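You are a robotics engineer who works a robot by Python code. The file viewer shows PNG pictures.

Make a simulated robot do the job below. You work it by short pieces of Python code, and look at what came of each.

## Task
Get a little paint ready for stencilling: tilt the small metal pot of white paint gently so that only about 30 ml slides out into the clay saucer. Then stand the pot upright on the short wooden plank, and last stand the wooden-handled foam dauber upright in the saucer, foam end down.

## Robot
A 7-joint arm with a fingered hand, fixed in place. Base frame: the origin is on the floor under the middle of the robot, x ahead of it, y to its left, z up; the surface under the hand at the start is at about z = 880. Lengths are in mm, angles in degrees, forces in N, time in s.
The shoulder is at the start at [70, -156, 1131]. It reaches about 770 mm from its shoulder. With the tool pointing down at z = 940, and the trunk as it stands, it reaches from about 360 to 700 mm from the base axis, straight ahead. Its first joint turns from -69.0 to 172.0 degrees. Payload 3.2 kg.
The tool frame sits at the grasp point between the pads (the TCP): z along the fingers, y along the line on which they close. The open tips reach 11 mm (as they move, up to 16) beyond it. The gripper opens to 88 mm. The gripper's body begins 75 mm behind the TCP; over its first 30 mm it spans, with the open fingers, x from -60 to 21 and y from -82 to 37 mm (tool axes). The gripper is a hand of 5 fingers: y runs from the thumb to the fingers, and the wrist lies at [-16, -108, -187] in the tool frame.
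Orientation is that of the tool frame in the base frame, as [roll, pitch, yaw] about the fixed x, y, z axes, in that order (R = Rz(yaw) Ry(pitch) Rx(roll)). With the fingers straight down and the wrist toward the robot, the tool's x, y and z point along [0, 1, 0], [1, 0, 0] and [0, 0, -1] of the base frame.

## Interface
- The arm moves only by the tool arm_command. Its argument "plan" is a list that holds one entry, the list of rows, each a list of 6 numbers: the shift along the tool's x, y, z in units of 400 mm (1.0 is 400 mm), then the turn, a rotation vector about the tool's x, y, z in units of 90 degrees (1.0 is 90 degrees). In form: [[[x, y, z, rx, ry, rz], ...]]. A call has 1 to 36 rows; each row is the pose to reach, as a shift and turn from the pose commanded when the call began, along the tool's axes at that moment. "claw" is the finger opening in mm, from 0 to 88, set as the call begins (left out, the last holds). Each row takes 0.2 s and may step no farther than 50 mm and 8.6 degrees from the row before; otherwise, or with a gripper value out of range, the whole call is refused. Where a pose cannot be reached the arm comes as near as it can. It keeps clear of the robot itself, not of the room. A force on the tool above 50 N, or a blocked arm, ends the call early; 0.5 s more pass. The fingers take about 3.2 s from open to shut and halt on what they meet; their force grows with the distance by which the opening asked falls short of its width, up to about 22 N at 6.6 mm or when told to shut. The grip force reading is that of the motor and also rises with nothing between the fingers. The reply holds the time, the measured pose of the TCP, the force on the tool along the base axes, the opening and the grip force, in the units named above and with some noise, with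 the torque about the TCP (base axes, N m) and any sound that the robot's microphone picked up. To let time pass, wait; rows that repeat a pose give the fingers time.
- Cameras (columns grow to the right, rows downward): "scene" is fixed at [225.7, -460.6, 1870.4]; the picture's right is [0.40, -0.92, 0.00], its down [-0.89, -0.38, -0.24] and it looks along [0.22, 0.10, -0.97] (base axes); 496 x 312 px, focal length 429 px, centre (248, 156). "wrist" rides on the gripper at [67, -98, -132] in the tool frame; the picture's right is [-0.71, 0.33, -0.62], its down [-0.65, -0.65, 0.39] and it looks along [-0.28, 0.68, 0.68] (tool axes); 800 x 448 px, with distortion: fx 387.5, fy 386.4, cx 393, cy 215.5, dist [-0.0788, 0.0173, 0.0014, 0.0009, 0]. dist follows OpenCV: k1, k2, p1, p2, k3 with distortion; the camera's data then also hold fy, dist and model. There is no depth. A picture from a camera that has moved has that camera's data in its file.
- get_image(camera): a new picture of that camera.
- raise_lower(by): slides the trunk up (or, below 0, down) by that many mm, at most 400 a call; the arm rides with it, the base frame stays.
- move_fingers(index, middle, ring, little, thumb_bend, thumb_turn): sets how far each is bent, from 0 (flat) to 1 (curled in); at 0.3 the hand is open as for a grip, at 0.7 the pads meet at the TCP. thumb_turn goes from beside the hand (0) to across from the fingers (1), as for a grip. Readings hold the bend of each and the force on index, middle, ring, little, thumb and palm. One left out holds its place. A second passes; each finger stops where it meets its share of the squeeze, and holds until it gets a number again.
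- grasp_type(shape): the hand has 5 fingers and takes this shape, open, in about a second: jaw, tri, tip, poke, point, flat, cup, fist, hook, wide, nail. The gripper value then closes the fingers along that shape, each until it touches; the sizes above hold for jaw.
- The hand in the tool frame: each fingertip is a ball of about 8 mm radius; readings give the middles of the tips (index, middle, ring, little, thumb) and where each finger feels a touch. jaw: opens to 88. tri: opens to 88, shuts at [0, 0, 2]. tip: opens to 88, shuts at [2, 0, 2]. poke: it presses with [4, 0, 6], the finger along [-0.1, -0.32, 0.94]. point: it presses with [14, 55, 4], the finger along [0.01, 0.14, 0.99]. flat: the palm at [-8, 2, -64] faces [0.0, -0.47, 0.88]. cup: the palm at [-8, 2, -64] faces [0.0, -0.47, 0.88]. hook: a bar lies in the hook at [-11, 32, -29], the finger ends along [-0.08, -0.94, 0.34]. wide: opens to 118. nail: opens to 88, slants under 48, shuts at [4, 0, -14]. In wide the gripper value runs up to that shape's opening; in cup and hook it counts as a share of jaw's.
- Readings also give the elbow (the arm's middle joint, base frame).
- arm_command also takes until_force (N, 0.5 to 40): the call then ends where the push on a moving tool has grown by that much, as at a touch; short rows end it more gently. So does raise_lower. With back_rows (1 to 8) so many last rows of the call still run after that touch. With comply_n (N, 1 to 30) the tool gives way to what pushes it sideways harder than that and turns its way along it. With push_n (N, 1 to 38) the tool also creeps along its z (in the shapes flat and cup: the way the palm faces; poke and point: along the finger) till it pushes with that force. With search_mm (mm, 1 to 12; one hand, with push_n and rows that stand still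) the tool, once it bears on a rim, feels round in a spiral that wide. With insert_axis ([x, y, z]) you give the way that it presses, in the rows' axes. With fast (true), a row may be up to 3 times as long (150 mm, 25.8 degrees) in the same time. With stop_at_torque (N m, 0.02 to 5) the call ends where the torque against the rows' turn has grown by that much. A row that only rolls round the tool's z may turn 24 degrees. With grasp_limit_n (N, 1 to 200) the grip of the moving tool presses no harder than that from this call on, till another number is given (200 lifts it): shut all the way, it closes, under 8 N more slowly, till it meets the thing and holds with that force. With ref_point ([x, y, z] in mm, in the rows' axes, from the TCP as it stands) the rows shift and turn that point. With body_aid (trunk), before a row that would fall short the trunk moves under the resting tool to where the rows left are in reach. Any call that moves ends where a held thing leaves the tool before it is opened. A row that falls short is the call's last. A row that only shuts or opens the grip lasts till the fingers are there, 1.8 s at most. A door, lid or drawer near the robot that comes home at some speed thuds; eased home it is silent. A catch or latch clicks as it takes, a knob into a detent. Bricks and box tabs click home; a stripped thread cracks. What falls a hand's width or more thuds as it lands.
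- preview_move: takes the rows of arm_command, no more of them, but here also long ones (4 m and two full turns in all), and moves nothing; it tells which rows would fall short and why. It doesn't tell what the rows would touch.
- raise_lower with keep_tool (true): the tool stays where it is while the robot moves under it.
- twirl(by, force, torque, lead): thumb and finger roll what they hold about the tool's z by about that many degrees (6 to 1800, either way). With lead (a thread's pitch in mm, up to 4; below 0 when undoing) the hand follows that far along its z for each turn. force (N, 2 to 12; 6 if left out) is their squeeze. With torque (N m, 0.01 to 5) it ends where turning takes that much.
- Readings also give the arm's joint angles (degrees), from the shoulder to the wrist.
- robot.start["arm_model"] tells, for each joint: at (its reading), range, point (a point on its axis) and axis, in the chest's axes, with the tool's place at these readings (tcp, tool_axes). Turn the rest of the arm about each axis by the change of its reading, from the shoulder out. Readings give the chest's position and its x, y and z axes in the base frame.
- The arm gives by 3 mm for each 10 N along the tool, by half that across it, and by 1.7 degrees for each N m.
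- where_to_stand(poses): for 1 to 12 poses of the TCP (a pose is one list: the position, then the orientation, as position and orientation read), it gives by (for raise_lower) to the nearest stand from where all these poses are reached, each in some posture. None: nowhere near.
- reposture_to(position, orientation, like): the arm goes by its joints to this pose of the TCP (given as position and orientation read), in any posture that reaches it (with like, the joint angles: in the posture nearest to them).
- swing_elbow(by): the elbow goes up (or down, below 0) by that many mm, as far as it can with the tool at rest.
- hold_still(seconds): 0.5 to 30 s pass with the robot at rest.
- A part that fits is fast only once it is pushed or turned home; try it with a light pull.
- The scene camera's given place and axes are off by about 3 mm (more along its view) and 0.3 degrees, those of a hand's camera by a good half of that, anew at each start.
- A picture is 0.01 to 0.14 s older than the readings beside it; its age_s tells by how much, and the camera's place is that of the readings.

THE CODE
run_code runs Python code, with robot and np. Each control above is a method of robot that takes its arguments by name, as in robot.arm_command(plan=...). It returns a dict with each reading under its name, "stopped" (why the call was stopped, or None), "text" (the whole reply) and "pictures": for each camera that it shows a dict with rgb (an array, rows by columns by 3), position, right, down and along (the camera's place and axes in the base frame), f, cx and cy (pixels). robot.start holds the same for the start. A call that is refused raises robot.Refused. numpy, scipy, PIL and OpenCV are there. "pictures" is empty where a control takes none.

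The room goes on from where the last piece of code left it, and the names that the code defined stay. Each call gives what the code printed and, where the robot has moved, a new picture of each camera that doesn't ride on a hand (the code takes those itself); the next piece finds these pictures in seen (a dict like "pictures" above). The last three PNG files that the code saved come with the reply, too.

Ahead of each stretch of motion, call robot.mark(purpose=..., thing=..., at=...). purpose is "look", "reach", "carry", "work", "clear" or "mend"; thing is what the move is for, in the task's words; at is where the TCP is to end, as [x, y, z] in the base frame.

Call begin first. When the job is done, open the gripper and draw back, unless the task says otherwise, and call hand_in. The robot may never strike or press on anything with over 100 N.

Request:
begin()

```text
The code runs in /workdir/runs/start0.
clock: 0.0
position: [398.0, -216.7, 1122.9]
orientation: [180.0, -0.2, 89.9]
contact_force: [0.1, 0.0, 0.1]
torque: [0.01, 0.0, -0.01]
opening: 87.8
gripper_force: 0.0
shape: jaw
bend: [0.3, 0.3, 0.3, 0.3, 0.3, 0.98]
finger forces: [0.0, 0.0, 0.1, 0.1, 0.0, 0.1]
fingertips: [[8.7, 49.3, -1.5], [-10.0, 52.2, 3.2], [-28.6, 51.8, -1.0], [-45.8, 47.7, -19.7], [-0.1, -53.1, 1.5]]
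joint angles: [165.9, 88.6, 52.9, 128.8, 91.7, 90.8, -140.2]
elbow: [93.1, -402.2, 1152.3]
trunk travel left (down, up): [-757.0, 83.0]
chest position: [-0.2, -1.5, 1131.8]
chest axes: [[1.0, 0.0, -0.0001], [0.0, 1.0, 0.0016], [0.0001, -0.0016, 1.0]]
at 0 s; pictures: scene
```

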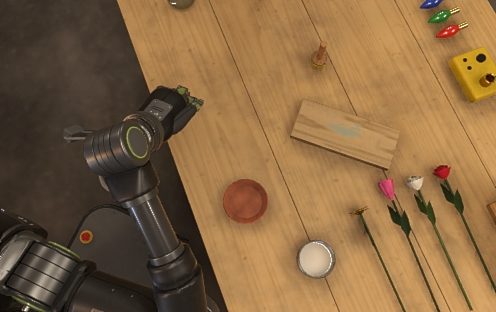

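```python
from PIL import Image
import cv2, json
print(robot.start.keys())
print(robot.start['arm_model'])
s = robot.get_image('scene')
print(s.keys()); print({k:v for k,v in s['pictures']['scene'].items() if k!='rgb'})
w = robot.get_image('wrist')
print({k:v for k,v in w['pictures']['wrist'].items() if k!='rgb'})
S=s['pictures']['scene']; W=w['pictures']['wrist']
Image.fromarray(S['rgb']).resize((496*3,312*3),Image.LANCZOS).save('s.png')
Image.fromarray(W['rgb']).resize((1600,896),Image.LANCZOS).save('w.png')
```

```text
dict_keys(['stopped', 'text', 'clock', 'position', 'orientation', 'contact_force', 'torque', 'opening', 'gripper_force', 'shape', 'bend', 'finger forces', 'fingertips', 'joint angles', 'elbow', 'trunk travel left (down, up)', 'chest position', 'chest axes', 'pictures', 'arm_model'])
{'at': [165.88, 88.64, 52.86, 128.77, 91.75, 90.81, -140.19], 'range': [[-66.0, 170.0], [-23.0, 147.0], [-147.0, 147.0], [2.0, 144.0], [-164.0, 164.0], [-115.0, 115.0], [-172.0, 172.0]], 'point': [[69.9, -88.2, 0.4], [69.9, -153.9, 0.5], [70.3, -228.4, 2.4], [93.2, -401.7, 24.2], [165.6, -361.2, 81.5], [289.9, -229.2, 178.7], [323.0, -229.3, 134.8]], 'axis': [[0.0, -1.0, 0.0016], [0.9698, -0.0004, -0.2438], [0.0058, -0.9997, 0.0246], [-0.626, 0.0156, 0.7797], [0.6044, 0.6415, 0.4724], [-0.5116, 0.7671, -0.3871], [0.6021, -0.0013, -0.7984]], 'slides': [False, False, False, False, False, False, False], 'tcp': [397.7, -213.3, -8.1], 'tool_axes': [[-0.0006, 1.0, -0.002], [1.0, 0.0006, 0.0004], [0.0004, -0.002, -1.0]]}
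Traceback (most recent call last):
  File "code1", line 6, in <module>
    s = robot.get_image('scene')
TypeError: Robot.__getattr__.<locals>.call() takes 0 positional arguments but 1 was given
at 0 s; pictures: none, as the robot has not moved
```

```python
s = robot.get_image(camera='scene')
print(s.keys()); print({k:v for k,v in s['pictures']['scene'].items() if k!='rgb'})
w = robot.get_image(camera='wrist')
print({k:v for k,v in w['pictures']['wrist'].items() if k!='rgb'})
S=s['pictures']['scene']; W=w['pictures']['wrist']
Image.fromarray(S['rgb']).resize((496*3,312*3),Image.LANCZOS).save('s.png')
Image.fromarray(W['rgb']).resize((1600,896),Image.LANCZOS).save('w.png')
```

```text
dict_keys(['stopped', 'text', 'taken', 'pictures'])
{'position': array([ 225.7, -460.6, 1870.4]), 'right': array([ 0.3954, -0.9185,  0.    ]), 'down': array([-0.8905, -0.3834, -0.2448]), 'along': array([ 0.2249,  0.0968, -0.9696]), 'f': 428.6, 'cx': 248.0, 'cy': 156.0, 'age_s': 0.095}
{'position': array([ 300.8, -151.4, 1252.9]), 'right': array([ 0.3314, -0.7084,  0.6232]), 'down': array([-0.6519, -0.6494, -0.3916]), 'along': array([ 0.6821, -0.2764, -0.6769]), 'f': 387.5, 'cx': 393.0, 'cy': 215.5, 'fy': 386.4, 'dist': array([-0.0788,  0.0173,  0.0014,  0.0009,  0.    ]), 'model': 'radial', 'age_s': 0.037}
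at 0 s; pictures: s.png, w.png
```

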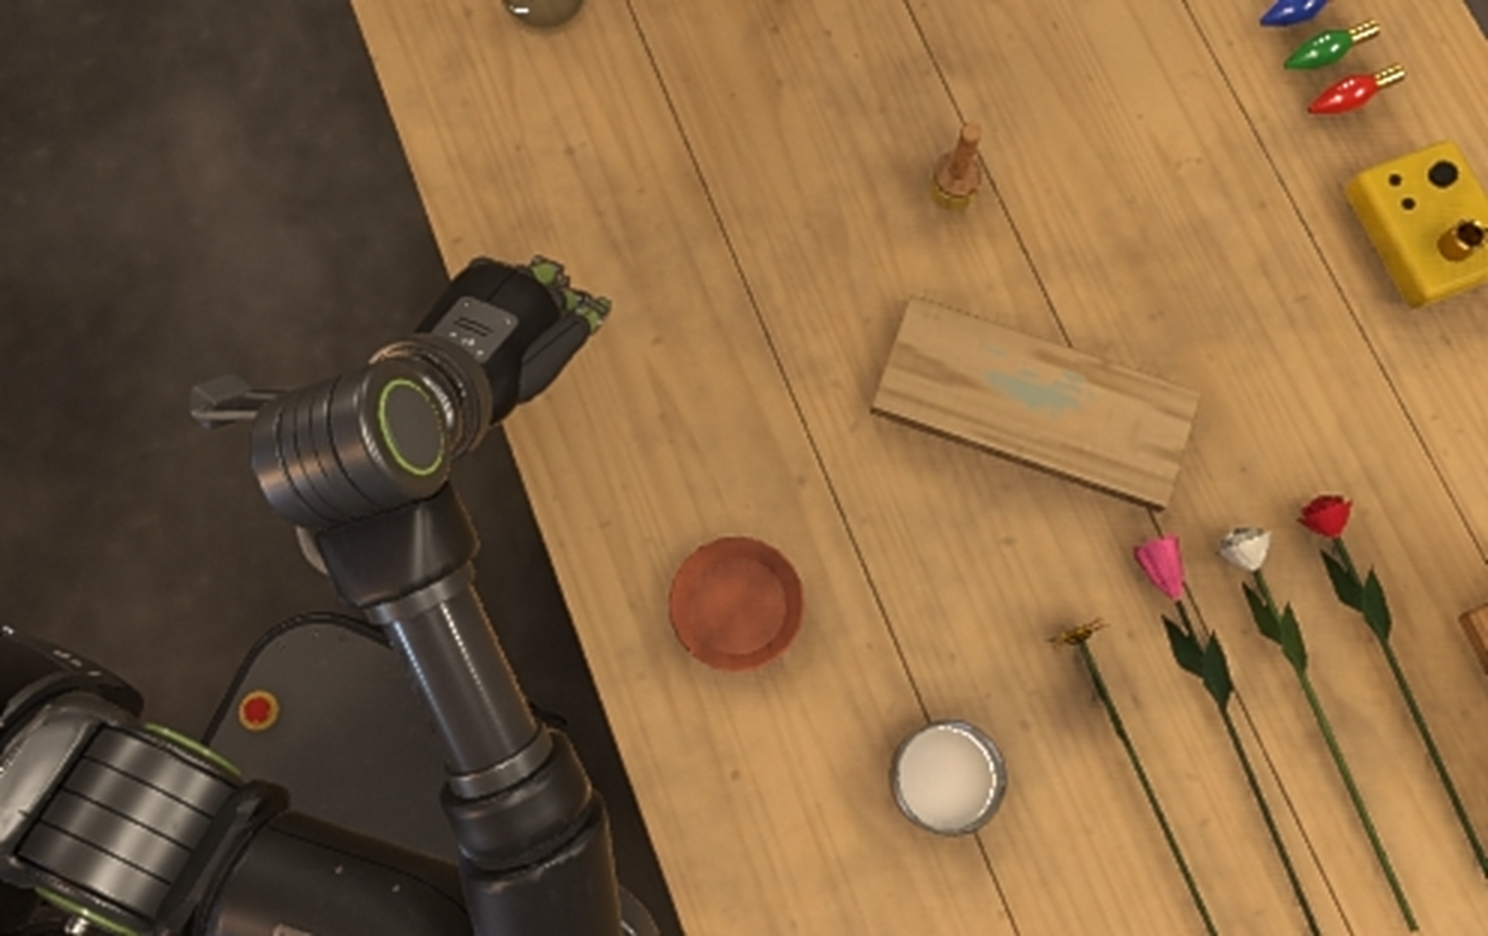

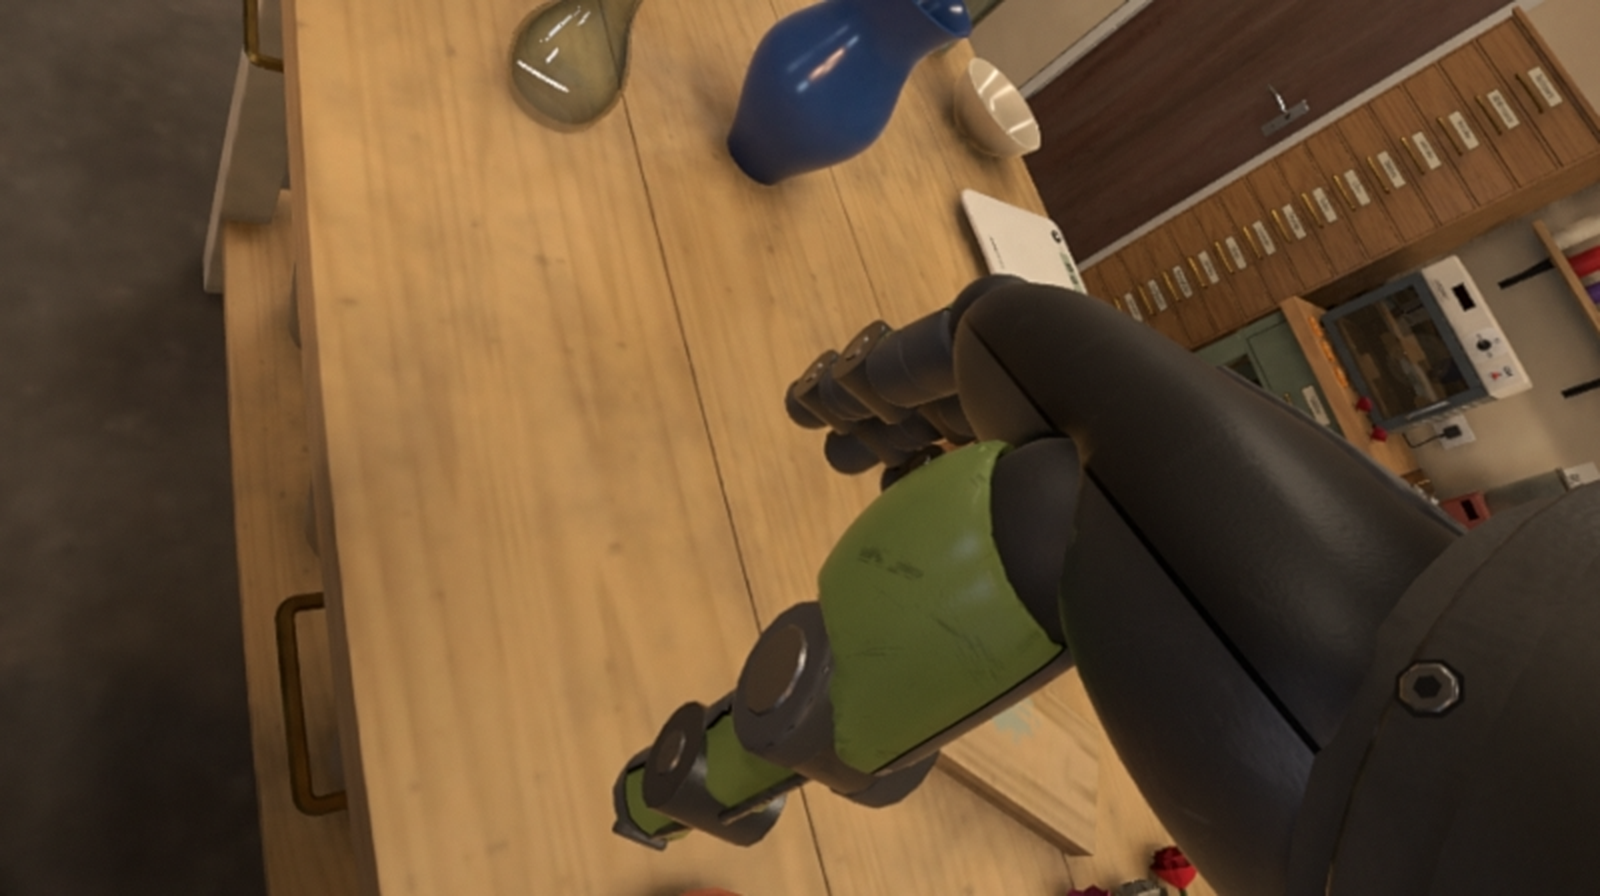

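```python
from scipy.spatial.transform import Rotation as Rot
def grab(cam,n=6):
    ims=[robot.get_image(camera=cam)['pictures'][cam] for i in range(n)]
    c=dict(ims[-1]); c['rgb']=np.mean([i['rgb'].astype(float) for i in ims],0).round().astype(np.uint8)
    return c
def ray(c,u,v):
    if 'dist' in c:
        K=np.array([[c['f'],0,c['cx']],[0,c['fy'],c['cy']],[0,0,1.]])
        x,y=cv2.undistortPoints(np.array([[[u,v]]],float),K,np.array(c['dist']))[0,0]
    else:
        x=(u-c['cx'])/c['f']; y=(v-c['cy'])/c['f']
    d=c['right']*x+c['down']*y+c['along']
    return d/np.linalg.norm(d)
def onz(c,u,v,z):
    d=ray(c,u,v); return c['position']+d*(z-c['position'][2])/d[2]
def proj(c,P):
    P=np.atleast_2d(np.array(P,float))-c['position']
    Q=np.stack([P@c['right'],P@c['down'],P@c['along']],1)
    K=np.array([[c['f'],0,c['cx']],[0,c.get('fy',c['f']),c['cy']],[0,0,1.]])
    return cv2.projectPoints(Q,np.zeros(3),np.zeros(3),K,np.array(c.get('dist',np.zeros(5))))[0][:,0]
def crop(c,u0,v0,u1,v1,k):
    return Image.fromarray(c['rgb'][v0:v1,u0:u1]).resize(((u1-u0)*k,(v1-v0)*k),Image.BICUBIC)
S0=grab('scene',12)
crop(S0,286,229,346,289,16).save('a.png')
crop(S0,215,171,275,231,16).save('b.png')
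crop(S0,294,30,344,80,18).save('c.png')
for n,(u,v) in dict(pot=(316,259),saucer=(245,201),daub=(318,63),plank=(345,133)).items():
    print(n,onz(S0,u,v,880),onz(S0,u,v,940))
```

```text
pot [ 296.60733027 -596.44698237  880.        ] [ 292.31165194 -588.2171571   940.        ]
saucer [ 353.70253008 -397.9354224   880.        ] [ 345.94793415 -401.73174172  940.        ]
daub [ 747.3353316  -428.20135363  880.        ] [ 715.73383736 -430.16411492  940.        ]
plank [ 600.72365364 -554.30991349  880.        ] [ 578.00412696 -548.63281857  940.        ]
at 0 s; pictures: a.png, b.png, c.png
```

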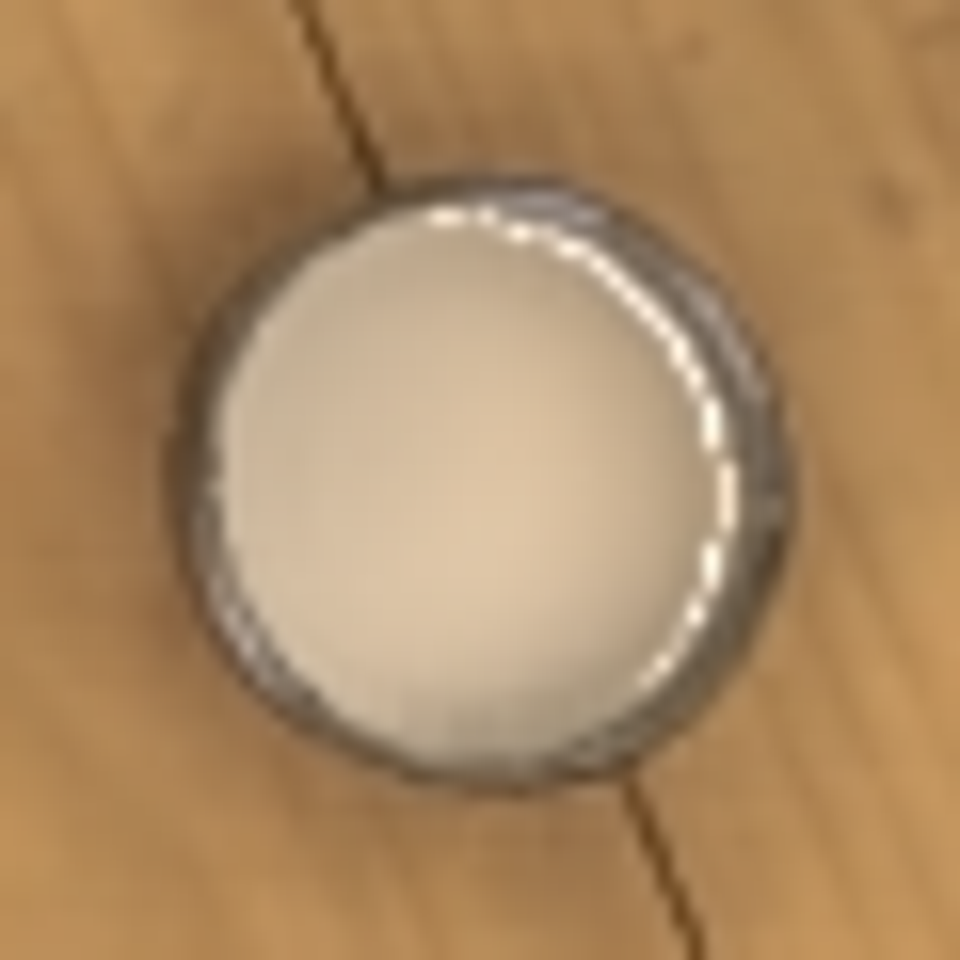

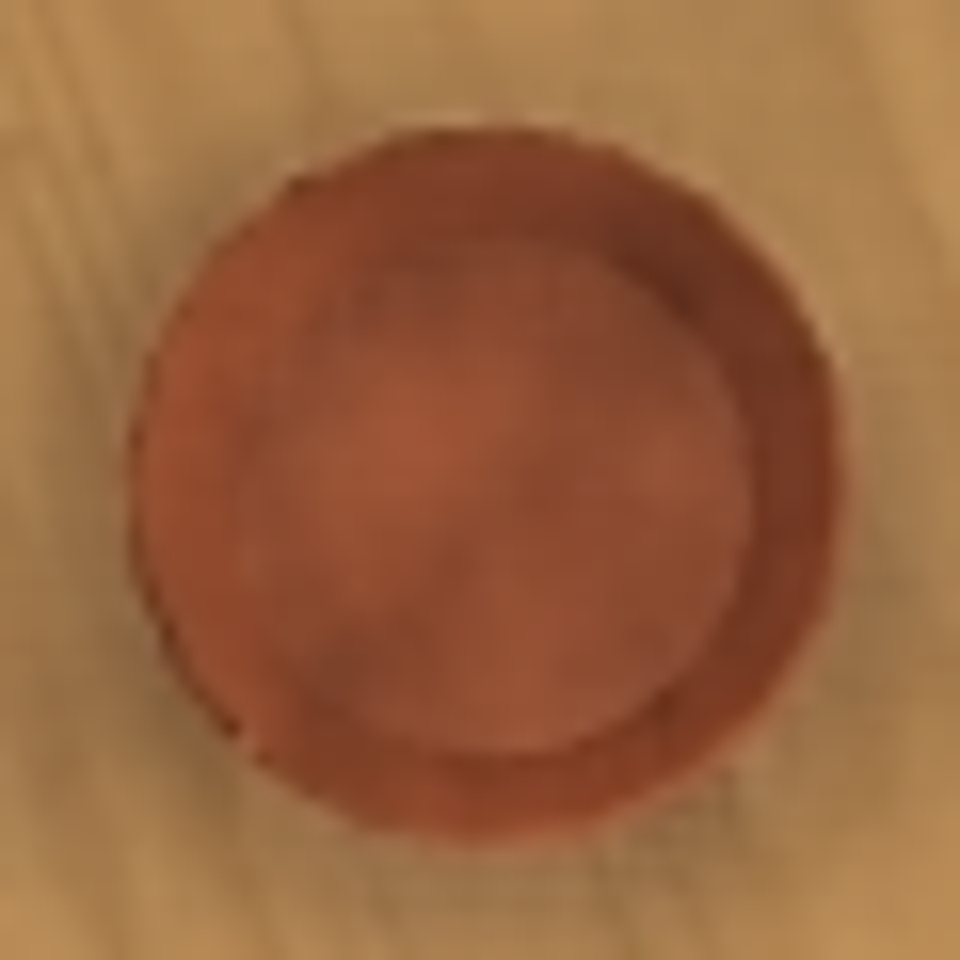

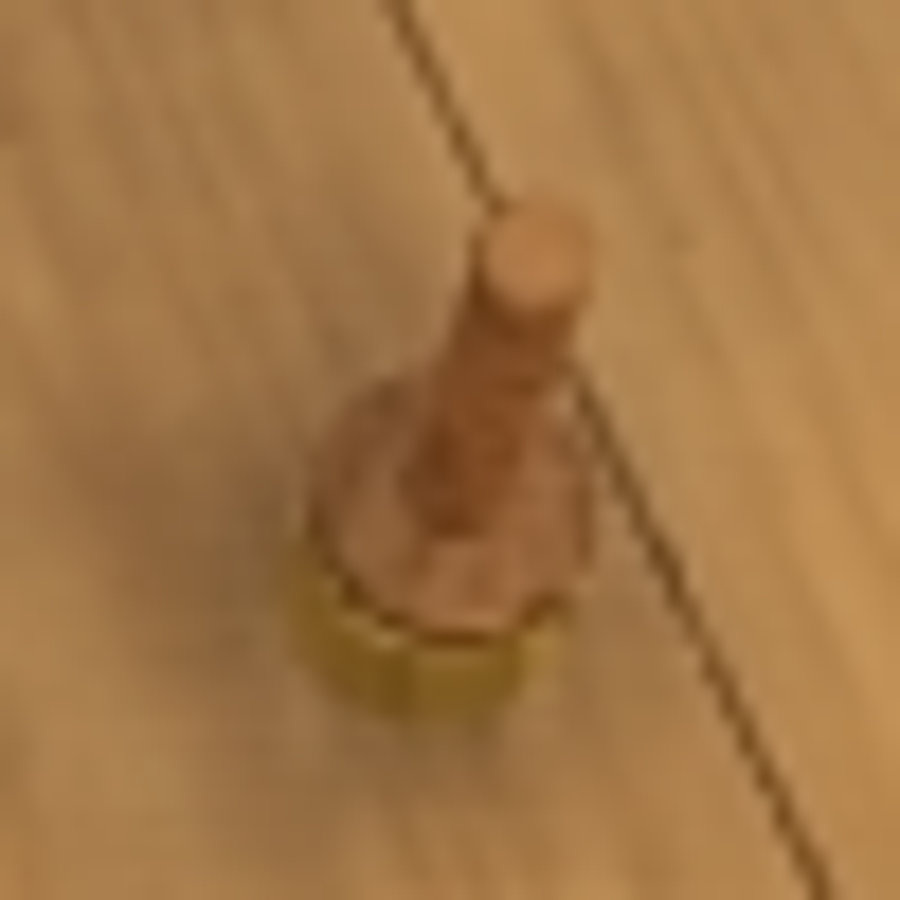

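```python
from scipy.optimize import least_squares
np.set_printoptions(precision=1,suppress=True,linewidth=160)
M=robot.start['arm_model']
q0=np.array(M['at']); PT=np.array(M['point']); AX=np.array(M['axis']); AX/=np.linalg.norm(AX,axis=1)[:,None]; RG=np.array(M['range'])
T0=np.array(M['tcp']); R0=np.array(M['tool_axes']).T
CH=np.array(robot.start['chest position'])
def fk(q,dz=0):
    R=np.eye(3); t=np.zeros(3); pts=[]
    for i in range(7):
        pts.append(R@PT[i]+t)
        Ri=Rot.from_rotvec(AX[i]*np.radians(q[i]-q0[i])).as_matrix()
        t=R@(PT[i]-Ri@PT[i])+t; R=R@Ri
    c=CH+[0,0,dz]
    return R@T0+t+c, R@R0, np.array(pts)+c
def ik(p,R,qi,dz=0,wq=0.02,wm=3):
    mid=RG.mean(1); half=(RG[:,1]-RG[:,0])/2
    def f(q):
        pp,RR,_=fk(q,dz)
        return np.r_[pp-p,Rot.from_matrix(RR@R.T).as_rotvec()*300,wq*(q-qi),wm*((q-mid)/half)**6]
    r=least_squares(f,np.clip(qi,RG[:,0]+.1,RG[:,1]-.1),bounds=(RG[:,0],RG[:,1]))
    return r.x,np.linalg.norm(r.fun[:6])
def Rside(az,p):
    a,p=np.radians([az,p])
    z=np.array([np.cos(a)*np.cos(p),np.sin(a)*np.cos(p),-np.sin(p)])
    y=np.array([np.sin(a),-np.cos(a),0]); x=np.cross(y,z)
    return np.stack([x,y,z],1)
def Rtilt(azp,t):
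    a=np.radians(azp); ax=np.array([-np.sin(a),np.cos(a),0])
    return Rot.from_rotvec(ax*np.radians(t)).as_matrix()
def rpy(R): return Rot.from_matrix(R).as_euler('xyz',degrees=True)
def Rof(o): return Rot.from_euler('xyz',o,degrees=True).as_matrix()
for n,(u,v) in dict(e1=(117,0),e2=(228,311),pl1=(303,98.5),pl2=(399.5,131),pl3=(388,168),pl4=(290,136),fl=(360,211),fl2=(404,311),vase=(181,0)).items(): print(n,onz(S0,u,v,880 if n[0]!='p' else 895))
pot=np.array([293,-590,930.]); sau=np.array([352,-398,880.])
for p in (20,30,40):
  for az in (-40,-20,0,20,40):
    q,e=ik(pot,Rside(az,p),q0); print('grasp',p,az,q,round(e,1),'elbow',fk(q)[2][3],'wrist',fk(q)[2][5])
```

```text
e1 [707.3 121.  880. ]
e2 [ 117.5 -459.7  880. ]
pl1 [ 637.1 -429.   895. ]
pl2 [ 651.1 -670.4  895. ]
pl3 [ 554.5 -674.3  895. ]
pl4 [ 536.4 -435.5  895. ]
fl [ 437.4 -651.   880. ]
fl2 [ 269.5 -812.7  880. ]
vase [773.7 -33.2 880. ]
grasp 20 -40 [108.8 131.4  49.4 121.8 -12.4  73.6  -1.2] 0.0 elbow [ -64.8 -355.9 1067.5] wrist [ 223.6 -391.1  978.6]
grasp 20 -20 [ 91.6 137.9  58.8 120.8 -20.3  43.6   7.2] 0.1 elbow [ -98.2 -339.7 1113.5] wrist [ 159.8 -426.8  978.6]
grasp 20 0 [102.  147.   60.3 110.3 -30.    7.4   1.7] 0.4 elbow [-118.2 -311.3 1078.5] wrist [ 112.2 -482.4  978.8]
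grasp 20 20 [ 121.8  147.    65.6   91.8  127.9   31.8 -172. ] 8.4 elbow [ -89.3 -312.3 1020.1] wrist [  91.2 -554.2  985.1]
grasp 20 40 [ 164.5  146.5   79.9   74.6   90.4   80.8 -172. ] 23.3 elbow [  23.1 -315.9  946.3] wrist [  88.4 -608.5  995.9]
grasp 30 -40 [111.2 132.   54.3 122.7  -0.2  75.5 -16.4] 0.0 elbow [ -63.7 -355.3 1063.3] wrist [ 232.2 -398.3 1009.3]
grasp 30 -20 [ 93.5 139.2  64.3 122.5   0.3  44.5 -17. ] 0.1 elbow [-100.7 -337.  1109.9] wrist [ 170.3 -430.7 1009.3]
grasp 30 0 [ 97.6 145.4  65.9 113.1  23.9  13.9 -52.9] 0.2 elbow [-117.  -317.8 1096.3] wrist [ 123.2 -482.4 1009.4]
grasp 30 20 [ 114.7  145.7   68.2   96.4  117.    29.6 -162.9] 0.2 elbow [ -99.1 -317.  1043.5] wrist [  96.7 -546.9 1009.5]
grasp 30 40 [ 156.2  144.3   77.2   78.8   90.3   76.  -172. ] 18.6 elbow [   0.5 -323.   960.1] wrist [  98.2 -603.9 1022.3]
grasp 40 -40 [116.2 131.2  57.3 121.4  10.4  80.6 -30.9] 0.0 elbow [ -54.4 -358.  1054.5] wrist [ 244.7 -408.8 1037.6]
grasp 40 -20 [ 98.3 138.6  68.2 122.4  17.6  51.4 -39.2] 0.1 elbow [ -96.  -339.4 1097.9] wrist [ 185.7 -436.3 1037.7]
grasp 40 0 [ 92.6 142.4  71.8 114.7  39.2  23.8 -67.8] 0.1 elbow [-110.4 -328.1 1115.5] wrist [ 139.6 -482.3 1037.7]
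grasp 40 20 [ 103.3  141.7   72.    99.9  106.7   27.2 -150.5] 0.1 elbow [-102.  -330.4 1083.1] wrist [ 112.  -541.3 1037.7]
grasp 40 40 [ 147.1  141.5   75.4   82.4   90.3   71.  -172. ] 11.4 elbow [ -20.8 -331.6  979.7] wrist [ 110.1 -598.  1044.8]
at 0 s; pictures: none, as the robot has not moved
```

```python
def pourpose(az,p,b,t,lipz=975,r=39,dl=25):
    azp=az+b; d=np.array([np.cos(np.radians(azp)),np.sin(np.radians(azp)),0])
    Rt=Rtilt(azp,t); lip=np.array([sau[0],sau[1],lipz])-8*d
    return lip-Rt@(r*d+[0,0,dl]), Rt@Rside(az,p)
qg,_=ik(pot,Rside(-25,30),q0)
for dz in (0,70):
 for p in (25,):
  for az in (-20,0,20,40):
    for b in (0,45):
      q=qg
      for t in (0,25,50):
        P,R=pourpose(az,p,b,t); q,e=ik(P,R,q,dz); print(dz,p,az,b,t,q,round(e,1),'el',fk(q,dz)[2][3],'wr',fk(q,dz)[2][5])
```

```text
0 25 -20 0 0 [112.6 124.7  25.2 144.  -29.   90.2  -1.4] 51.6 el [ -42.2 -366.5 1058.7] wr [ 212.3 -227.7  967.6]
0 25 -20 0 25 [126.3 116.7  50.6 144.   25.6 108.7 -35.5] 56.5 el [   6.1 -387.3 1063.8] wr [ 275.6 -252.8 1103.8]
0 25 -20 0 50 [ 66.9 112.4 118.6 142.6  66.8 108.2 -37.7] 0.2 el [   8.8 -394.4 1173.2] wr [ 279.7 -257.1 1165. ]
0 25 -20 45 0 [ 96.9 128.2  44.5 144.  -21.2  79.    0.6] 37.0 el [ -65.1 -362.8 1096.3] wr [ 201.7 -270.6  984. ]
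0 25 -20 45 25 [116.1 125.8  40.4 144.  -11.8  96.  -37.6] 44.9 el [ -38.2 -367.6 1055.8] wr [ 243.6 -258.7 1023.8]
0 25 -20 45 50 [141.9 130.4  26.3 144.  -21.  110.5 -78.8] 31.6 el [  -3.8 -353.   997.9] wr [ 270.6 -236.6 1056.7]
0 25 0 0 0 [ 58.3 136.2  66.  144.  -42.6  50.4  29.5] 37.0 el [ -73.7 -345.8 1207.8] wr [ 131.6 -320.5  985.2]
0 25 0 0 25 [ 82.4 140.9  87.8 144.   43.5  54.9 -56.6] 56.6 el [-104.1 -333.8 1154.7] wr [ 195.8 -345.6 1106.9]
0 25 0 0 50 [ 80.6 125.1 106.4 144.   61.7  91.6 -66. ] 11.0 el [ -48.1 -374.2 1160.2] wr [ 245.9 -298.  1168.8]
0 25 0 45 0 [ 55.5 138.   74.5 144.  -32.9  46.9  26.3] 10.7 el [ -71.9 -341.5 1220.7] wr [ 144.1 -333.  1007.2]
0 25 0 45 25 [ 53.2 136.8  84.7 144.  -14.9  52.2  -6.3] 33.6 el [ -61.6 -345.7 1227.5] wr [ 170.2 -335.4 1031.3]
0 25 0 45 50 [ 80.6 129.1  75.6 144.   -2.5  70.3 -55.5] 47.0 el [ -65.2 -365.3 1147.9] wr [ 217.5 -310.9 1050.6]
0 25 20 0 0 [ 30.7 142.2  83.1 139.1 -71.9  44.8  66.2] 0.2 el [ -24.7 -329.4 1285. ] wr [ 105.5 -373.2 1014. ]
0 25 20 0 25 [ 69.3 147.   90.1 142.9  46.6  28.9 -68.1] 29.2 el [-110.9 -314.2 1200.7] wr [ 169.6 -364.  1095.2]
0 25 20 0 50 [ 90.7 137.9  97.8 144.   62.7  74.3 -95.3] 0.5 el [ -95.9 -342.7 1134.4] wr [ 206.3 -336.9 1165.2]
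0 25 20 45 0 [ 46.6 139.2  80.5 132.5 -71.5  31.3  62.1] 0.1 el [ -56.9 -338.6 1246. ] wr [ 129.8 -399.6 1014.1]
0 25 20 45 25 [ 37.5 145.1  90.9 139.7 -48.2  35.2  26. ] 0.2 el [ -44.3 -320.2 1281.8] wr [ 140.3 -377.3 1047.3]
0 25 20 45 50 [ 47.  145.8  92.6 144.  -26.7  38.4 -20.4] 11.4 el [ -68.2 -318.  1262.9] wr [ 158.2 -355.9 1063.9]
0 25 40 0 0 [ 65.4 141.   72.8 119.8  34.2 -28.3 -60.4] 0.1 el [ -94.  -332.5 1198.5] wr [ 111.8 -458.9 1014.2]
0 25 40 0 25 [ 65.6 147.   90.3 127.9 -50.4 -18.3  17.7] 7.6 el [-106.1 -314.1 1212.3] wr [ 146.4 -439.9 1099.4]
0 25 40 0 50 [  90.6  140.3   96.8  135.  -103.8  -60.2   54.2] 0.1 el [-103.5 -335.7 1134.2] wr [ 193.8 -390.3 1165.1]
0 25 40 45 0 [ 78.6 136.7  71.2 114.3  12.1 -22.7 -40.5] 0.0 el [ -91.3 -345.2 1156. ] wr [ 143.7 -475.5 1014.2]
0 25 40 45 25 [ 74.7 141.6  78.  122.8  20.8 -11.  -68.5] 0.1 el [-103.1 -331.2 1173.9] wr [ 145.9 -450.9 1047.5]
0 25 40 45 50 [ 80.7 147.   79.  132.2 -20.    2.4 -52.6] 0.7 el [-122.  -313.8 1158.5] wr [ 149.7 -414.7 1067.2]
70 25 -20 0 0 [103.4 122.9  22.8 144.  -32.4  88.5   7.7] 2.2 el [ -46.7 -370.  1148.4] wr [ 180.1 -220.7 1012. ]
70 25 -20 0 25 [119.8 122.9  33.7 144.    5.   97.5 -26.5] 35.4 el [ -24.5 -372.5 1121.7] wr [ 247.1 -241.4 1084.9]
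70 25 -20 0 50 [ 83.6 109.2  86.6 142.4  51.1 104.9 -33.7] 0.2 el [  14.6 -399.2 1207.3] wr [ 279.8 -257.1 1165. ]
70 25 -20 45 0 [ 92.1 122.2  36.4 141.4 -27.1  82.   11.7] 0.1 el [ -47.8 -374.5 1175.7] wr [ 180.8 -256.4 1014.1]
70 25 -20 45 25 [ 97.9 120.8  39.3 144.  -17.3  93.4 -19.1] 5.6 el [ -38.4 -377.9 1165.7] wr [ 206.8 -247.2 1042.8]
70 25 -20 45 50 [123.4 127.3  25.3 144.  -22.9 105.1 -59.8] 2.0 el [ -34.1 -360.5 1103.9] wr [ 238.  -230.8 1065.7]
70 25 0 0 0 [ 67.  127.7  50.7 141.8 -44.8  60.   24.7] 0.1 el [ -61.4 -365.1 1238.8] wr [ 128.9 -290.3 1014.1]
70 25 0 0 25 [ 65.7 132.5  74.4 144.    6.5  50.3 -21. ] 35.1 el [ -68.2 -356.7 1256.6] wr [ 180.  -319.3 1085.5]
70 25 0 0 50 [ 76.8 123.2  91.  144.   47.2  82.9 -57. ] 11.0 el [ -39.9 -378.6 1228.8] wr [ 246.  -297.7 1165.4]
70 25 0 45 0 [ 70.4 128.4  53.6 136.2 -41.6  52.9  24.1] 0.1 el [ -64.5 -364.2 1232.7] wr [ 142.6 -323.5 1014.2]
70 25 0 45 25 [ 56.3 126.7  70.2 142.9 -25.5  64.4  -2.8] 0.2 el [ -41.6 -370.3 1265.3] wr [ 160.1 -306.1 1047.3]
70 25 0 45 50 [ 63.6 121.6  70.9 144.  -17.1  78.  -35.1] 11.7 el [ -30.6 -380.9 1242.3] wr [ 191.8 -286.  1058.2]
70 25 20 0 0 [ 52.4 129.3  62.9 129.5 -74.7  42.8  54.4] 0.0 el [ -47.3 -363.5 1276.7] wr [ 105.5 -373.1 1014.2]
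70 25 20 0 25 [ 29.7 142.3  92.6 141.7 -33.2  27.8  22.4] 0.2 el [ -18.  -329.4 1358.9] wr [ 140.  -360.7 1101.3]
70 25 20 0 50 [ 56.  138.3 101.4 143.9  50.1  49.2 -71.6] 0.2 el [ -65.7 -341.1 1300.7] wr [ 206.1 -336.7 1165. ]
70 25 20 45 0 [ 61.9 128.   62.2 123.5 -74.3  34.3  54.2] 0.0 el [ -54.  -366.5 1253.9] wr [ 129.8 -399.6 1014.2]
70 25 20 45 25 [ 42.8 129.8  78.6 132.1 -52.   43.6  20.6] 0.0 el [ -28.1 -363.7 1300. ] wr [ 140.2 -377.2 1047.4]
70 25 20 45 50 [ 35.  131.3  88.3 139.8 -36.5  55.3 -11.5] 0.1 el [ -13.  -360.3 1319.3] wr [ 155.6 -344.2 1067. ]
70 25 40 0 0 [ 82.3 135.6  55.5 111.4  27.8 -27.3 -65.3] 0.0 el [ -92.4 -345.6 1208.6] wr [ 111.8 -458.9 1014.2]
70 25 40 0 25 [ 54.2 139.1  81.9 125.6  31.8  -7.2 -67. ] 0.1 el [ -70.2 -338.9 1298.6] wr [ 140.  -435.3 1101.4]
70 25 40 0 50 [  61.8  139.6   95.6  134.8   65.9   33.1 -109.1] 0.1 el [ -79.9 -337.5 1285.9] wr [ 193.8 -390.2 1165. ]
70 25 40 45 0 [ 92.8 132.6  54.  106.1  12.7 -23.6 -50.9] 0.0 el [ -80.8 -353.6 1178.7] wr [ 143.7 -475.5 1014.2]
70 25 40 45 25 [ 87.9 137.2  60.8 116.1  27.9 -11.6 -87. ] 0.1 el [ -96.5 -342.1 1194.9] wr [ 145.9 -450.9 1047.5]
70 25 40 45 50 [ 98.4 146.9  59.7 126.3  -0.7   1.6 -88.7] 0.2 el [-121.1 -311.4 1160.2] wr [ 149.2 -414.6 1067.2]
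at 0 s; pictures: none, as the robot has not moved
```

```python
from scipy.spatial.transform import Slerp, RotationSpline
from scipy.interpolate import CubicSpline, PchipInterpolator
last=robot.start
cmdP=np.array(last['position'],float); cmdR=Rof(last['orientation'])
def rows_of(poses,P0=None,R0_=None):
    P0=cmdP if P0 is None else P0; R0_=cmdR if R0_ is None else R0_
    return [[float(v) for v in np.r_[R0_.T@(P-P0)/400, np.degrees(Rot.from_matrix(R0_.T@R).as_rotvec())/90]] for P,R in poses]
def ease(n,a=0.25,b=0.25):
    t=(np.arange(2000)+.5)/2000
    v=np.ones_like(t)
    if a>0: v=np.minimum(v,np.sin(np.clip(t/a,0,1)*np.pi/2))
    if b>0: v=np.minimum(v,np.sin(np.clip((1-t)/b,0,1)*np.pi/2))
    s=np.r_[0,np.cumsum(v)]; s/=s[-1]
    return np.interp(np.arange(1,n+1)/n,np.linspace(0,1,2001),s)
def path(wps,n,start=None,a=.25,b=.25):
    w=[start or (cmdP,cmdR)]+list(wps)
    d=[0]+[max(np.linalg.norm(np.array(w[i+1][0])-w[i][0]),3*np.degrees(Rot.from_matrix(w[i][1].T@w[i+1][1]).magnitude()),1e-3) for i in range(len(w)-1)]
    u=np.cumsum(d); u=u/u[-1]
    ps=PchipInterpolator(u,np.array([x[0] for x in w],float))
    Rb=w[0][1]
    rv=PchipInterpolator(u,np.array([Rot.from_matrix(x[1]@Rb.T).as_rotvec() for x in w]))
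    return [(ps(s),Rot.from_rotvec(rv(s)).as_matrix()@Rb) for s in np.clip(ease(n,a,b),0,1)]
def steps(poses,start=None):
    w=[start or (cmdP,cmdR)]+poses
    return max(np.linalg.norm(w[i+1][0]-w[i][0]) for i in range(len(poses))), max(np.degrees(Rot.from_matrix(w[i][1].T@w[i+1][1]).magnitude()) for i in range(len(poses)))
def sync(r):
    global cmdP,cmdR,last
    last=r; cmdP=np.array(r['position'],float); cmdR=Rof(r['orientation'])
def go(poses,show=True,**kw):
    global cmdP,cmdR,last
    r=robot.arm_command(plan=[rows_of(poses)],**kw); last=r
    cmdP,cmdR=np.array(poses[-1][0],float),poses[-1][1]
    err=np.array(r['position'])-cmdP; ea=np.degrees(Rot.from_matrix(Rof(r['orientation'])@cmdR.T).as_rotvec())
    if show: print(r['text']); print('err',err,ea)
    if r['stopped'] or np.linalg.norm(err)>5 or np.linalg.norm(ea)>2.5: print('RESYNC',r['stopped']); sync(r)
    return r
Rg=Rside(-18,28)
zh=np.array([np.cos(np.radians(-18)),np.sin(np.radians(-18)),0])
pre=pot-45*zh+[0,0,100]
ps=path([(pre,Rg)],20); print(steps(ps))
q=q0
for P,R in ps:
    q,e=ik(P,R,q)
    cam=dict(W); Rc=R@Rof(robot.start['orientation']).T
    cam['position']=P+R@np.array([67,-98,-132.]); 
    for k in('right','down','along'): cam[k]=Rc@W[k]
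    print(P,q,round(e,1),'sau',proj(cam,sau+[0,0,15])[0],'pot',proj(cam,pot+[0,0,25])[0],proj(cam,pot-[0,0,50])[0])
print(robot.preview_move(plan=[rows_of(ps+[(pot,Rg)])])['text'])
```

```text
(np.float64(24.41300739447976), np.float64(7.291988288407657))
[ 396.6 -220.1 1122. ] [ 140.8   90.6   78.1  129.4   90.7   91.2 -140. ] 0.0 sau [360.9 499.6] pot [534.2 662. ] [470.8 633.5]
[ 392.5 -230.  1119.4] [ 131.8   94.3   87.4  131.4   89.3   90.8 -138.9] 0.0 sau [364.6 492. ] pot [546.  640.9] [482.1 618.7]
[ 386.2 -245.5 1115.5] [ 126.   100.1   93.5  134.4   87.6   89.2 -137.3] 0.0 sau [368.5 480.1] pot [561. 608.] [497.1 595.1]
[ 378.1 -265.  1110.4] [ 121.9  107.5   97.5  137.8   85.9   86.4 -135.5] 0.1 sau [370.3 465.8] pot [574.6 567. ] [511.7 565. ]
[ 369.3 -286.6 1104.8] [ 119.7  115.7   99.3  140.9   83.9   82.9 -133.8] 0.1 sau [368.2 451.6] pot [583. 523.] [522.5 531.9]
[ 360.2 -308.6 1099.2] [ 119.5  123.8   98.9  143.5   81.5   79.5 -132.2] 0.2 sau [362.2 439.6] pot [584.9 480.8] [528.  499.6]
[ 351.2 -330.5 1093.5] [ 122.6  130.    95.9  144.    78.4   78.  -131.4] 5.3 sau [352.6 431.1] pot [581.1 441.7] [528.6 469.4]
[ 342.2 -352.5 1087.8] [ 126.6  135.8   92.6  144.    74.9   77.1 -130.9] 10.1 sau [340.  426.9] pot [572.1 406.6] [524.9 442. ]
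[ 333.1 -374.4 1082.1] [ 128.5  141.6   90.7  144.    71.7   74.9 -129.8] 12.9 sau [324.7 427.7] pot [558.7 375.7] [517.5 418. ]
[ 324.1 -396.4 1076.5] [ 128.   147.    90.   144.    68.9   71.1 -127.5] 13.8 sau [307.5 434.4] pot [541.8 349.7] [507.1 397.8]
[ 315.1 -418.4 1070.8] [ 125.7  147.    90.   144.    63.8   69.7 -118.8] 20.6 sau [289.1 448. ] pot [522.  328.8] [494.4 381.8]
[ 306.  -440.3 1065.1] [ 122.3  147.    90.   142.5   59.6   67.1 -110.7] 31.0 sau [270.4 469.5] pot [500.2 313.3] [480.1 370.4]
[ 297.  -462.3 1059.4] [ 117.4  147.    90.   140.6   55.5   63.1 -101.5] 39.4 sau [252.4 500. ] pot [476.8 303.5] [464.8 363.7]
[ 288.  -484.2 1053.7] [109.9 147.   90.  138.7  50.2  57.6 -89.3] 45.2 sau [236.4 541.2] pot [452.8 299.8] [449.3 362.1]
[ 278.9 -506.2 1048.1] [ 98.6 147.   90.  136.9  42.3  50.2 -71.7] 47.7 sau [223.7 595.3] pot [428.9 302.5] [434.5 365.8]
[ 270.1 -527.8 1042.5] [ 83.4 147.   90.  135.2  29.3  42.4 -46.2] 46.2 sau [216.  665.4] pot [406.2 312. ] [421.4 374.7]
[ 262.1 -547.3 1037.4] [ 70.1 147.   90.  133.5  15.9  38.6 -20.7] 41.3 sau [213.9 751.5] pot [387.4 326.7] [411.6 387.4]
[ 255.7 -562.7 1033.5] [ 63.1 147.   90.  132.    9.3  37.9  -5.8] 35.7 sau [215.2 848.8] pot [374.2 342.8] [405.8 400.6]
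[ 251.6 -572.7 1030.9] [ 60.  147.   90.  131.    7.3  37.9   1. ] 31.7 sau [216.9 936.9] pot [366.7 355.3] [403.1 410.6]
[ 250.2 -576.1 1030. ] [ 59.2 147.   90.  130.7   6.9  38.    2.9] 30.2 sau [217.6 974.6] pot [364.4 360. ] [402.5 414.3]
would fall short: row 7, 8, 9, 10, 11, 12, 13, 14, 15, 16, 17, 18, 19, 20, 21 (row 7: joint 4 at its end (1 is at the shoulder); short by 18.0 mm and 6.0 degrees; another posture of the arm reaches the last pose; with body_aid the robot looks for a place from which the rows are in reach)
fingertips at the last pose, as now bent (base frame): [[282.0, -639.0, 939.0], [276.0, -639.0, 921.0], [265.0, -634.0, 907.0], [242.0, -623.0, 900.0], [312.0, -540.0, 930.0]]
at 0 s; pictures: scene
```

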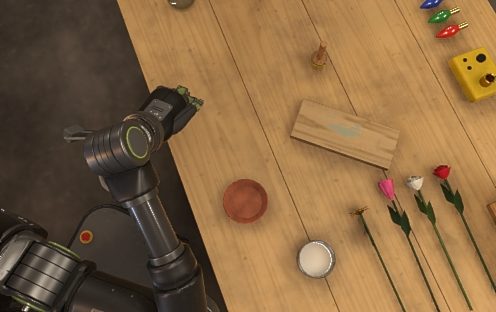

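```python
def camat(P,R):
    cam=dict(W); Rc=R@Rof(robot.start['orientation']).T
    cam['position']=P+R@np.array([67,-98,-132.])
    for k in('right','down','along'): cam[k]=Rc@W[k]
    return cam
def hd(az): return np.array([np.cos(np.radians(az)),np.sin(np.radians(az)),0])
for dz in (0,80):
  for az in (-45,-30,-15):
    Rg=Rside(az,25); qq,_=ik(pot,Rg,qg,dz)
    for back,up in ((0,0),(0,70),(40,60),(80,30),(110,30)):
        P=pot-back*hd(az)+[0,0,up]
        q,e=ik(P,Rg,qq,dz); c=camat(P,Rg)
        print(dz,az,back,up,q,round(e,1),'el',fk(q,dz)[2][3],'wr',fk(q,dz)[2][5],'rim',proj(c,pot+[0,0,25])[0],proj(c,pot-[0,0,50])[0])
```

```text
0 -45 0 0 [ 93.  120.6  60.7 121.2   2.2  81.7   4.5] 0.0 el [ -34.7 -381.8 1113.4] wr [ 244.6 -389.2  994.2] rim [364.  245.2] [423.6 346.8]
0 -45 0 70 [ 91.9 125.8  75.  127.   10.   83.8  -7.2] 0.0 el [ -53.3 -372.8 1121.4] wr [ 244.6 -389.2 1064.2] rim [420.4 341.4] [460.3 408.8]
0 -45 40 60 [ 81.8 131.2  77.4 135.8   9.2  84.4   0.4] 0.1 el [ -72.9 -360.3 1147.1] wr [ 216.4 -361.  1054.2] rim [349.4 325. ] [399.  391.9]
0 -45 80 30 [ 70.5 133.1  74.7 141.8   4.3  85.3  13.1] 0.2 el [ -74.2 -355.2 1175.8] wr [ 188.2 -332.8 1024.1] rim [269.3 288.2] [330.7 360.8]
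0 -45 110 30 [ 69.7 134.3  71.2 144.    0.7  86.9  15.9] 15.7 el [ -78.4 -351.6 1177.9] wr [ 176.  -321.3 1014.5] rim [235.2 287.1] [297.8 355.9]
0 -30 0 0 [ 72.4 127.   71.4 123.4  -4.   60.7  11.8] 0.0 el [ -55.4 -369.7 1162.9] wr [ 194.3 -408.6  994.2] rim [364.  245.2] [423.6 346.8]
0 -30 0 70 [ 70.5 135.3  85.3 129.4   9.   58.7  -0.2] 0.0 el [ -79.2 -349.9 1182.7] wr [ 194.4 -408.6 1064.2] rim [420.4 341.4] [460.3 408.8]
0 -30 40 60 [ 56.7 142.3  86.4 136.3   2.9  56.6  14.6] 0.1 el [ -81.2 -329.5 1229.5] wr [ 159.8 -388.6 1054.1] rim [349.4 325. ] [399.  391.9]
0 -30 80 30 [ 39.  142.8  84.  140.2  -9.5  59.9  36.9] 0.2 el [ -46.5 -327.6 1271.4] wr [ 125.1 -368.7 1024. ] rim [269.3 288.2] [330.7 360.8]
0 -30 110 30 [ 25.6 145.7  84.8 144.  -15.5  62.5  51.2] 1.9 el [ -14.5 -318.2 1302.4] wr [  99.1 -355.2 1023. ] rim [235.2 287.1] [297.8 355.9]
0 -15 0 0 [ 57.7 131.1  75.9 120.2 -21.5  41.6  28.9] 0.0 el [ -54.8 -360.3 1203.1] wr [ 150.7 -440.3  994.2] rim [364.  245.2] [423.6 346.8]
0 -15 0 70 [ 54.6 141.7  88.2 126.   -7.   34.7  18.3] 0.1 el [ -75.7 -331.1 1234.8] wr [ 150.8 -440.4 1064.1] rim [420.4 341.4] [460.3 408.8]
0 -15 40 60 [ 38.1 146.9  86.9 129.8 -26.2  37.8  46.6] 0.2 el [ -50.4 -314.5 1283.3] wr [ 112.2 -430.  1054. ] rim [349.4 325. ] [399.  391.9]
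0 -15 80 30 [ 19.2 143.6  83.3 130.6 -40.   51.8  69.7] 0.1 el [   6.2 -324.9 1304.8] wr [  73.4 -419.7 1024.1] rim [269.3 288.2] [330.7 360.8]
0 -15 110 30 [  5.9 143.7  82.3 132.1 -44.6  61.1  81.7] 0.1 el [  47.  -324.5 1315. ] wr [  44.4 -411.9 1024. ] rim [235.2 287.1] [297.8 355.9]
80 -45 0 0 [107.9 114.6  35.6 110.1  -5.6  80.   14.9] 0.0 el [  -7.5 -388.2 1163.8] wr [ 244.6 -389.2  994.2] rim [364.  245.2] [423.6 346.8]
80 -45 0 70 [100.7 122.1  54.1 120.   -1.1  81.5   2.4] 0.0 el [ -37.9 -378.1 1175.5] wr [ 244.6 -389.2 1064.2] rim [420.4 341.4] [460.3 408.8]
80 -45 40 60 [ 92.2 125.3  54.9 127.5  -3.8  83.9   8.7] 0.0 el [ -54.3 -371.5 1191.8] wr [ 216.4 -361.  1054.2] rim [349.4 325. ] [399.  391.9]
80 -45 80 30 [ 87.8 125.4  48.1 130.9  -9.6  86.7  17.7] 0.0 el [ -57.7 -370.1 1198.8] wr [ 188.1 -332.7 1024.2] rim [269.3 288.2] [330.7 360.8]
80 -45 110 30 [ 81.7 127.   48.1 136.1 -12.   89.1  22. ] 0.1 el [ -64.5 -366.4 1213.3] wr [ 166.9 -311.5 1024.1] rim [235.2 287.1] [297.8 355.9]
80 -30 0 0 [ 91.1 119.7  46.2 112.2 -16.2  62.1  18.6] 0.0 el [ -35.3 -381.3 1191.3] wr [ 194.3 -408.6  994.2] rim [364.  245.2] [423.6 346.8]
80 -30 0 70 [ 79.8 127.4  65.4 122.3  -6.4  60.6   9.2] 0.0 el [ -60.8 -368.3 1224.2] wr [ 194.3 -408.6 1064.2] rim [420.4 341.4] [460.3 408.8]
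80 -30 40 60 [ 68.1 130.6  66.4 128.1 -12.   62.   20.3] 0.0 el [ -66.4 -360.7 1255.3] wr [ 159.7 -388.6 1054.2] rim [349.4 325. ] [399.  391.9]
80 -30 80 30 [ 63.1 129.8  59.2 129.6 -21.3  65.8  31.4] 0.0 el [ -62.1 -361.6 1263.4] wr [ 125.  -368.6 1024.2] rim [269.3 288.2] [330.7 360.8]
80 -30 110 30 [ 54.7 131.1  59.3 133.2 -25.3  68.5  38.8] 0.1 el [ -57.1 -358.3 1284.8] wr [  99.  -353.6 1024.2] rim [235.2 287.1] [297.8 355.9]
80 -15 0 0 [ 79.8 122.6  51.6 109.1 -32.9  44.8  30.6] 0.0 el [ -46.9 -376.5 1216. ] wr [ 150.7 -440.3  994.2] rim [364.  245.2] [423.6 346.8]
80 -15 0 70 [ 64.  130.7  71.3 119.  -22.4  41.3  25.8] 0.0 el [ -61.6 -361.1 1266.6] wr [ 150.7 -440.3 1064.2] rim [420.4 341.4] [460.3 408.8]
80 -15 40 60 [ 53.3 133.2  70.1 122.  -33.3  44.8  41.2] 0.0 el [ -57.  -354.4 1295. ] wr [ 112.1 -430.  1054.2] rim [349.4 325. ] [399.  391.9]
80 -15 80 30 [ 50.8 131.3  61.6 120.8 -43.9  50.9  51.9] 0.0 el [ -51.5 -358.1 1294.2] wr [  73.4 -419.6 1024.2] rim [269.3 288.2] [330.7 360.8]
80 -15 110 30 [ 43.5 131.9  60.3 122.2 -48.9  55.6  60. ] 0.0 el [ -42.  -356.5 1310.2] wr [  44.5 -411.9 1024.2] rim [235.2 287.1] [297.8 355.9]
at 0 s; pictures: none, as the robot has not moved
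```

```python
AZ=-32; Rg=Rside(AZ,25)
pre=pot-38*hd(AZ)+[0,0,70]
wps=[(np.array([375,-410,1092.]),Rside(22,52)),(np.array([292,-545,1048.]),Rside(-22,30)),(pre,Rg)]
ps=path(wps,20); print(steps(ps))
q=q0; worst=0
for P,R in ps:
    q,e=ik(P,R,q,75); c=camat(P,R); worst=max(worst,e)
    print(P,q,round(e,1),'sau',proj(c,sau+[0,0,15])[0],'pot',proj(c,pot+[0,0,25])[0])
robot.mark(purpose='reach',thing='small metal pot of white paint',at=[293,-590,930])
r=robot.raise_lower(by=75,keep_tool=True); print(r['text'])
r=robot.grasp_type(shape='wide'); print(r['text']); sync(r)
ps=path(wps,20)
print(robot.preview_move(plan=[rows_of(ps+[(pot,Rg)])])['text'])
Image.fromarray(grab('wrist',2)['rgb']).save('w.png')
```

```text
(np.float64(30.4761346944269), np.float64(9.787968797372509))
[ 398.  -220.4 1122.6] [ 137.8   99.8   67.9  137.8   80.2   83.6 -139.1] 0.1 sau [363.7 498.5] pot [537.7 658.7]
[ 397.8 -231.2 1121.8] [ 129.   102.    76.3  137.8   80.3   82.2 -136.8] 0.1 sau [374.8 488.1] pot [558.8 629.1]
[ 397.3 -247.9 1120.2] [ 123.4  105.9   81.4  137.7   79.9   80.6 -133.3] 0.1 sau [388.8 473. ] pot [586.  585.3]
[ 396.  -268.9 1117.8] [ 119.3  110.8   84.6  137.8   78.9   78.3 -128.8] 0.1 sau [400.9 456.5] pot [611.3 533.4]
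[ 394.  -292.  1114.6] [ 116.4  116.2   86.4  138.1   77.4   75.4 -123.7] 0.1 sau [408.3 442. ] pot [628.3 480.2]
[ 391.3 -315.5 1110.8] [ 114.2  121.3   87.   138.5   75.2   72.3 -118.2] 0.1 sau [410.4 432.1] pot [635.  431.2]
[ 388.  -339.  1106.6] [ 112.3  125.8   87.1  138.8   72.3   69.  -112.3] 0.1 sau [408.2 427.8] pot [632.3 388.5]
[ 384.2 -362.3 1102.1] [ 109.9  129.7   87.1  139.    68.8   65.5 -105.7] 0.1 sau [402.8 429.6] pot [622.  352.9]
[ 379.9 -385.6 1097.3] [106.6 132.8  87.3 139.1  64.7  61.9 -98.2] 0.1 sau [395.5 438. ] pot [605.8 325.1]
[ 375.3 -408.8 1092.3] [102.8 134.9  87.5 139.   59.8  58.7 -89.5] 0.1 sau [387.2 453.4] pot [585.8 305.5]
[ 367.8 -433.  1087.1] [ 98.1 137.   87.7 139.   53.6  55.2 -79.1] 0.1 sau [378.1 477.4] pot [561.4 292.7]
[ 355.6 -458.6 1081.5] [ 91.8 139.6  87.7 139.3  45.1  51.  -65.6] 0.1 sau [369.1 512.9] pot [532.7 286.6]
[ 340.2 -484.1 1075. ] [ 83.8 141.6  87.6 139.4  34.2  47.7 -48.1] 0.2 sau [362.9 561.2] pot [502.5 288.5]
[ 323.3 -508.1 1067.5] [ 74.9 142.1  87.4 138.9  22.2  46.8 -27.9] 0.2 sau [361.5 623.2] pot [473.7 297.5]
[ 306.4 -529.2 1058.3] [ 66.1 141.1  87.1 137.8  11.8  49.   -8.8] 0.1 sau [365.  700.1] pot [447.8 311.2]
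[ 291.5 -545.5 1047.5] [ 58.4 138.9  86.9 136.3   5.   53.    6.4] 0.1 sau [370.3 793.7] pot [425.5 325.2]
[ 279.1 -557.  1032. ] [ 52.1 135.4  86.1 134.3   0.4  57.6  17.8] 0.1 sau [367.1 919.1] pot [403.7 333. ]
[ 269.2 -564.5 1015.4] [ 47.7 131.6  84.9 132.1  -2.6  61.8  25.7] 0.0 sau [ 350.  1108.6] pot [381.9 335.4]
[ 262.9 -568.6 1004. ] [ 44.7 128.8  84.4 130.5  -3.9  64.6  30.4] 0.0 sau [ 324.8 1337.5] pot [365.9 335.8]
[ 260.8 -569.9 1000. ] [ 42.7 127.8  84.9 130.   -4.2  65.6  32.6] 0.0 sau [ 311.2 1453.4] pot [360.  335.7]
clock: 1.6
position: [398.0, -217.1, 1122.9]
orientation: [180.0, -0.2, 89.9]
contact_force: [0.3, -0.4, 1.1]
torque: [0.02, 0.01, 0.0]
opening: 87.8
gripper_force: 0.0
shape: jaw
bend: [0.3, 0.3, 0.3, 0.3, 0.3, 0.98]
finger forces: [0.0, 0.0, 0.0, 0.0, 0.0, 0.0]
fingertips: [[8.7, 49.3, -1.5], [-10.0, 52.2, 3.2], [-28.6, 51.8, -1.0], [-45.8, 47.7, -19.7], [-0.1, -53.1, 1.5]]
joint angles: [158.4, 100.4, 48.6, 137.9, 78.7, 87.1, -140.2]
elbow: [78.6, -401.8, 1176.7]
trunk travel left (down, up): [-832.0, 8.0]
chest position: [0.2, -2.5, 1205.4]
chest axes: [[1.0, 0.0, -0.0001], [0.0, 1.0, 0.0017], [0.0001, -0.0017, 1.0]]
clock: 2.5
position: [398.1, -217.0, 1123.2]
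orientation: [180.0, -0.2, 89.9]
contact_force: [-0.5, -0.3, 0.0]
torque: [0.0, 0.01, 0.0]
opening: 110.2
gripper_force: 0.1
shape: wide
bend: [0.18, 0.22, 0.2, 0.14, 0.0, 0.96]
finger forces: [0.1, 0.0, 0.0, 0.1, 0.0, 0.0]
fingertips: [[8.9, 62.4, -6.4], [-9.6, 65.4, -4.8], [-27.6, 60.5, -5.9], [-48.5, 56.2, -27.2], [0.0, -68.0, -2.5]]
joint angles: [158.5, 100.3, 48.6, 137.9, 78.8, 87.1, -140.2]
elbow: [80.5, -405.4, 1175.3]
trunk travel left (down, up): [-832.0, 8.0]
chest position: [0.2, -2.5, 1205.1]
chest axes: [[1.0, 0.0, -0.0001], [0.0, 1.0, 0.0016], [0.0001, -0.0016, 1.0]]
every row is in reach
fingertips at the last pose, as now bent (base frame): [[258.0, -641.0, 942.0], [251.0, -641.0, 924.0], [246.0, -633.0, 908.0], [225.0, -614.0, 899.0], [327.0, -530.0, 932.0]]
at 3 s; pictures: scene, w.png
```

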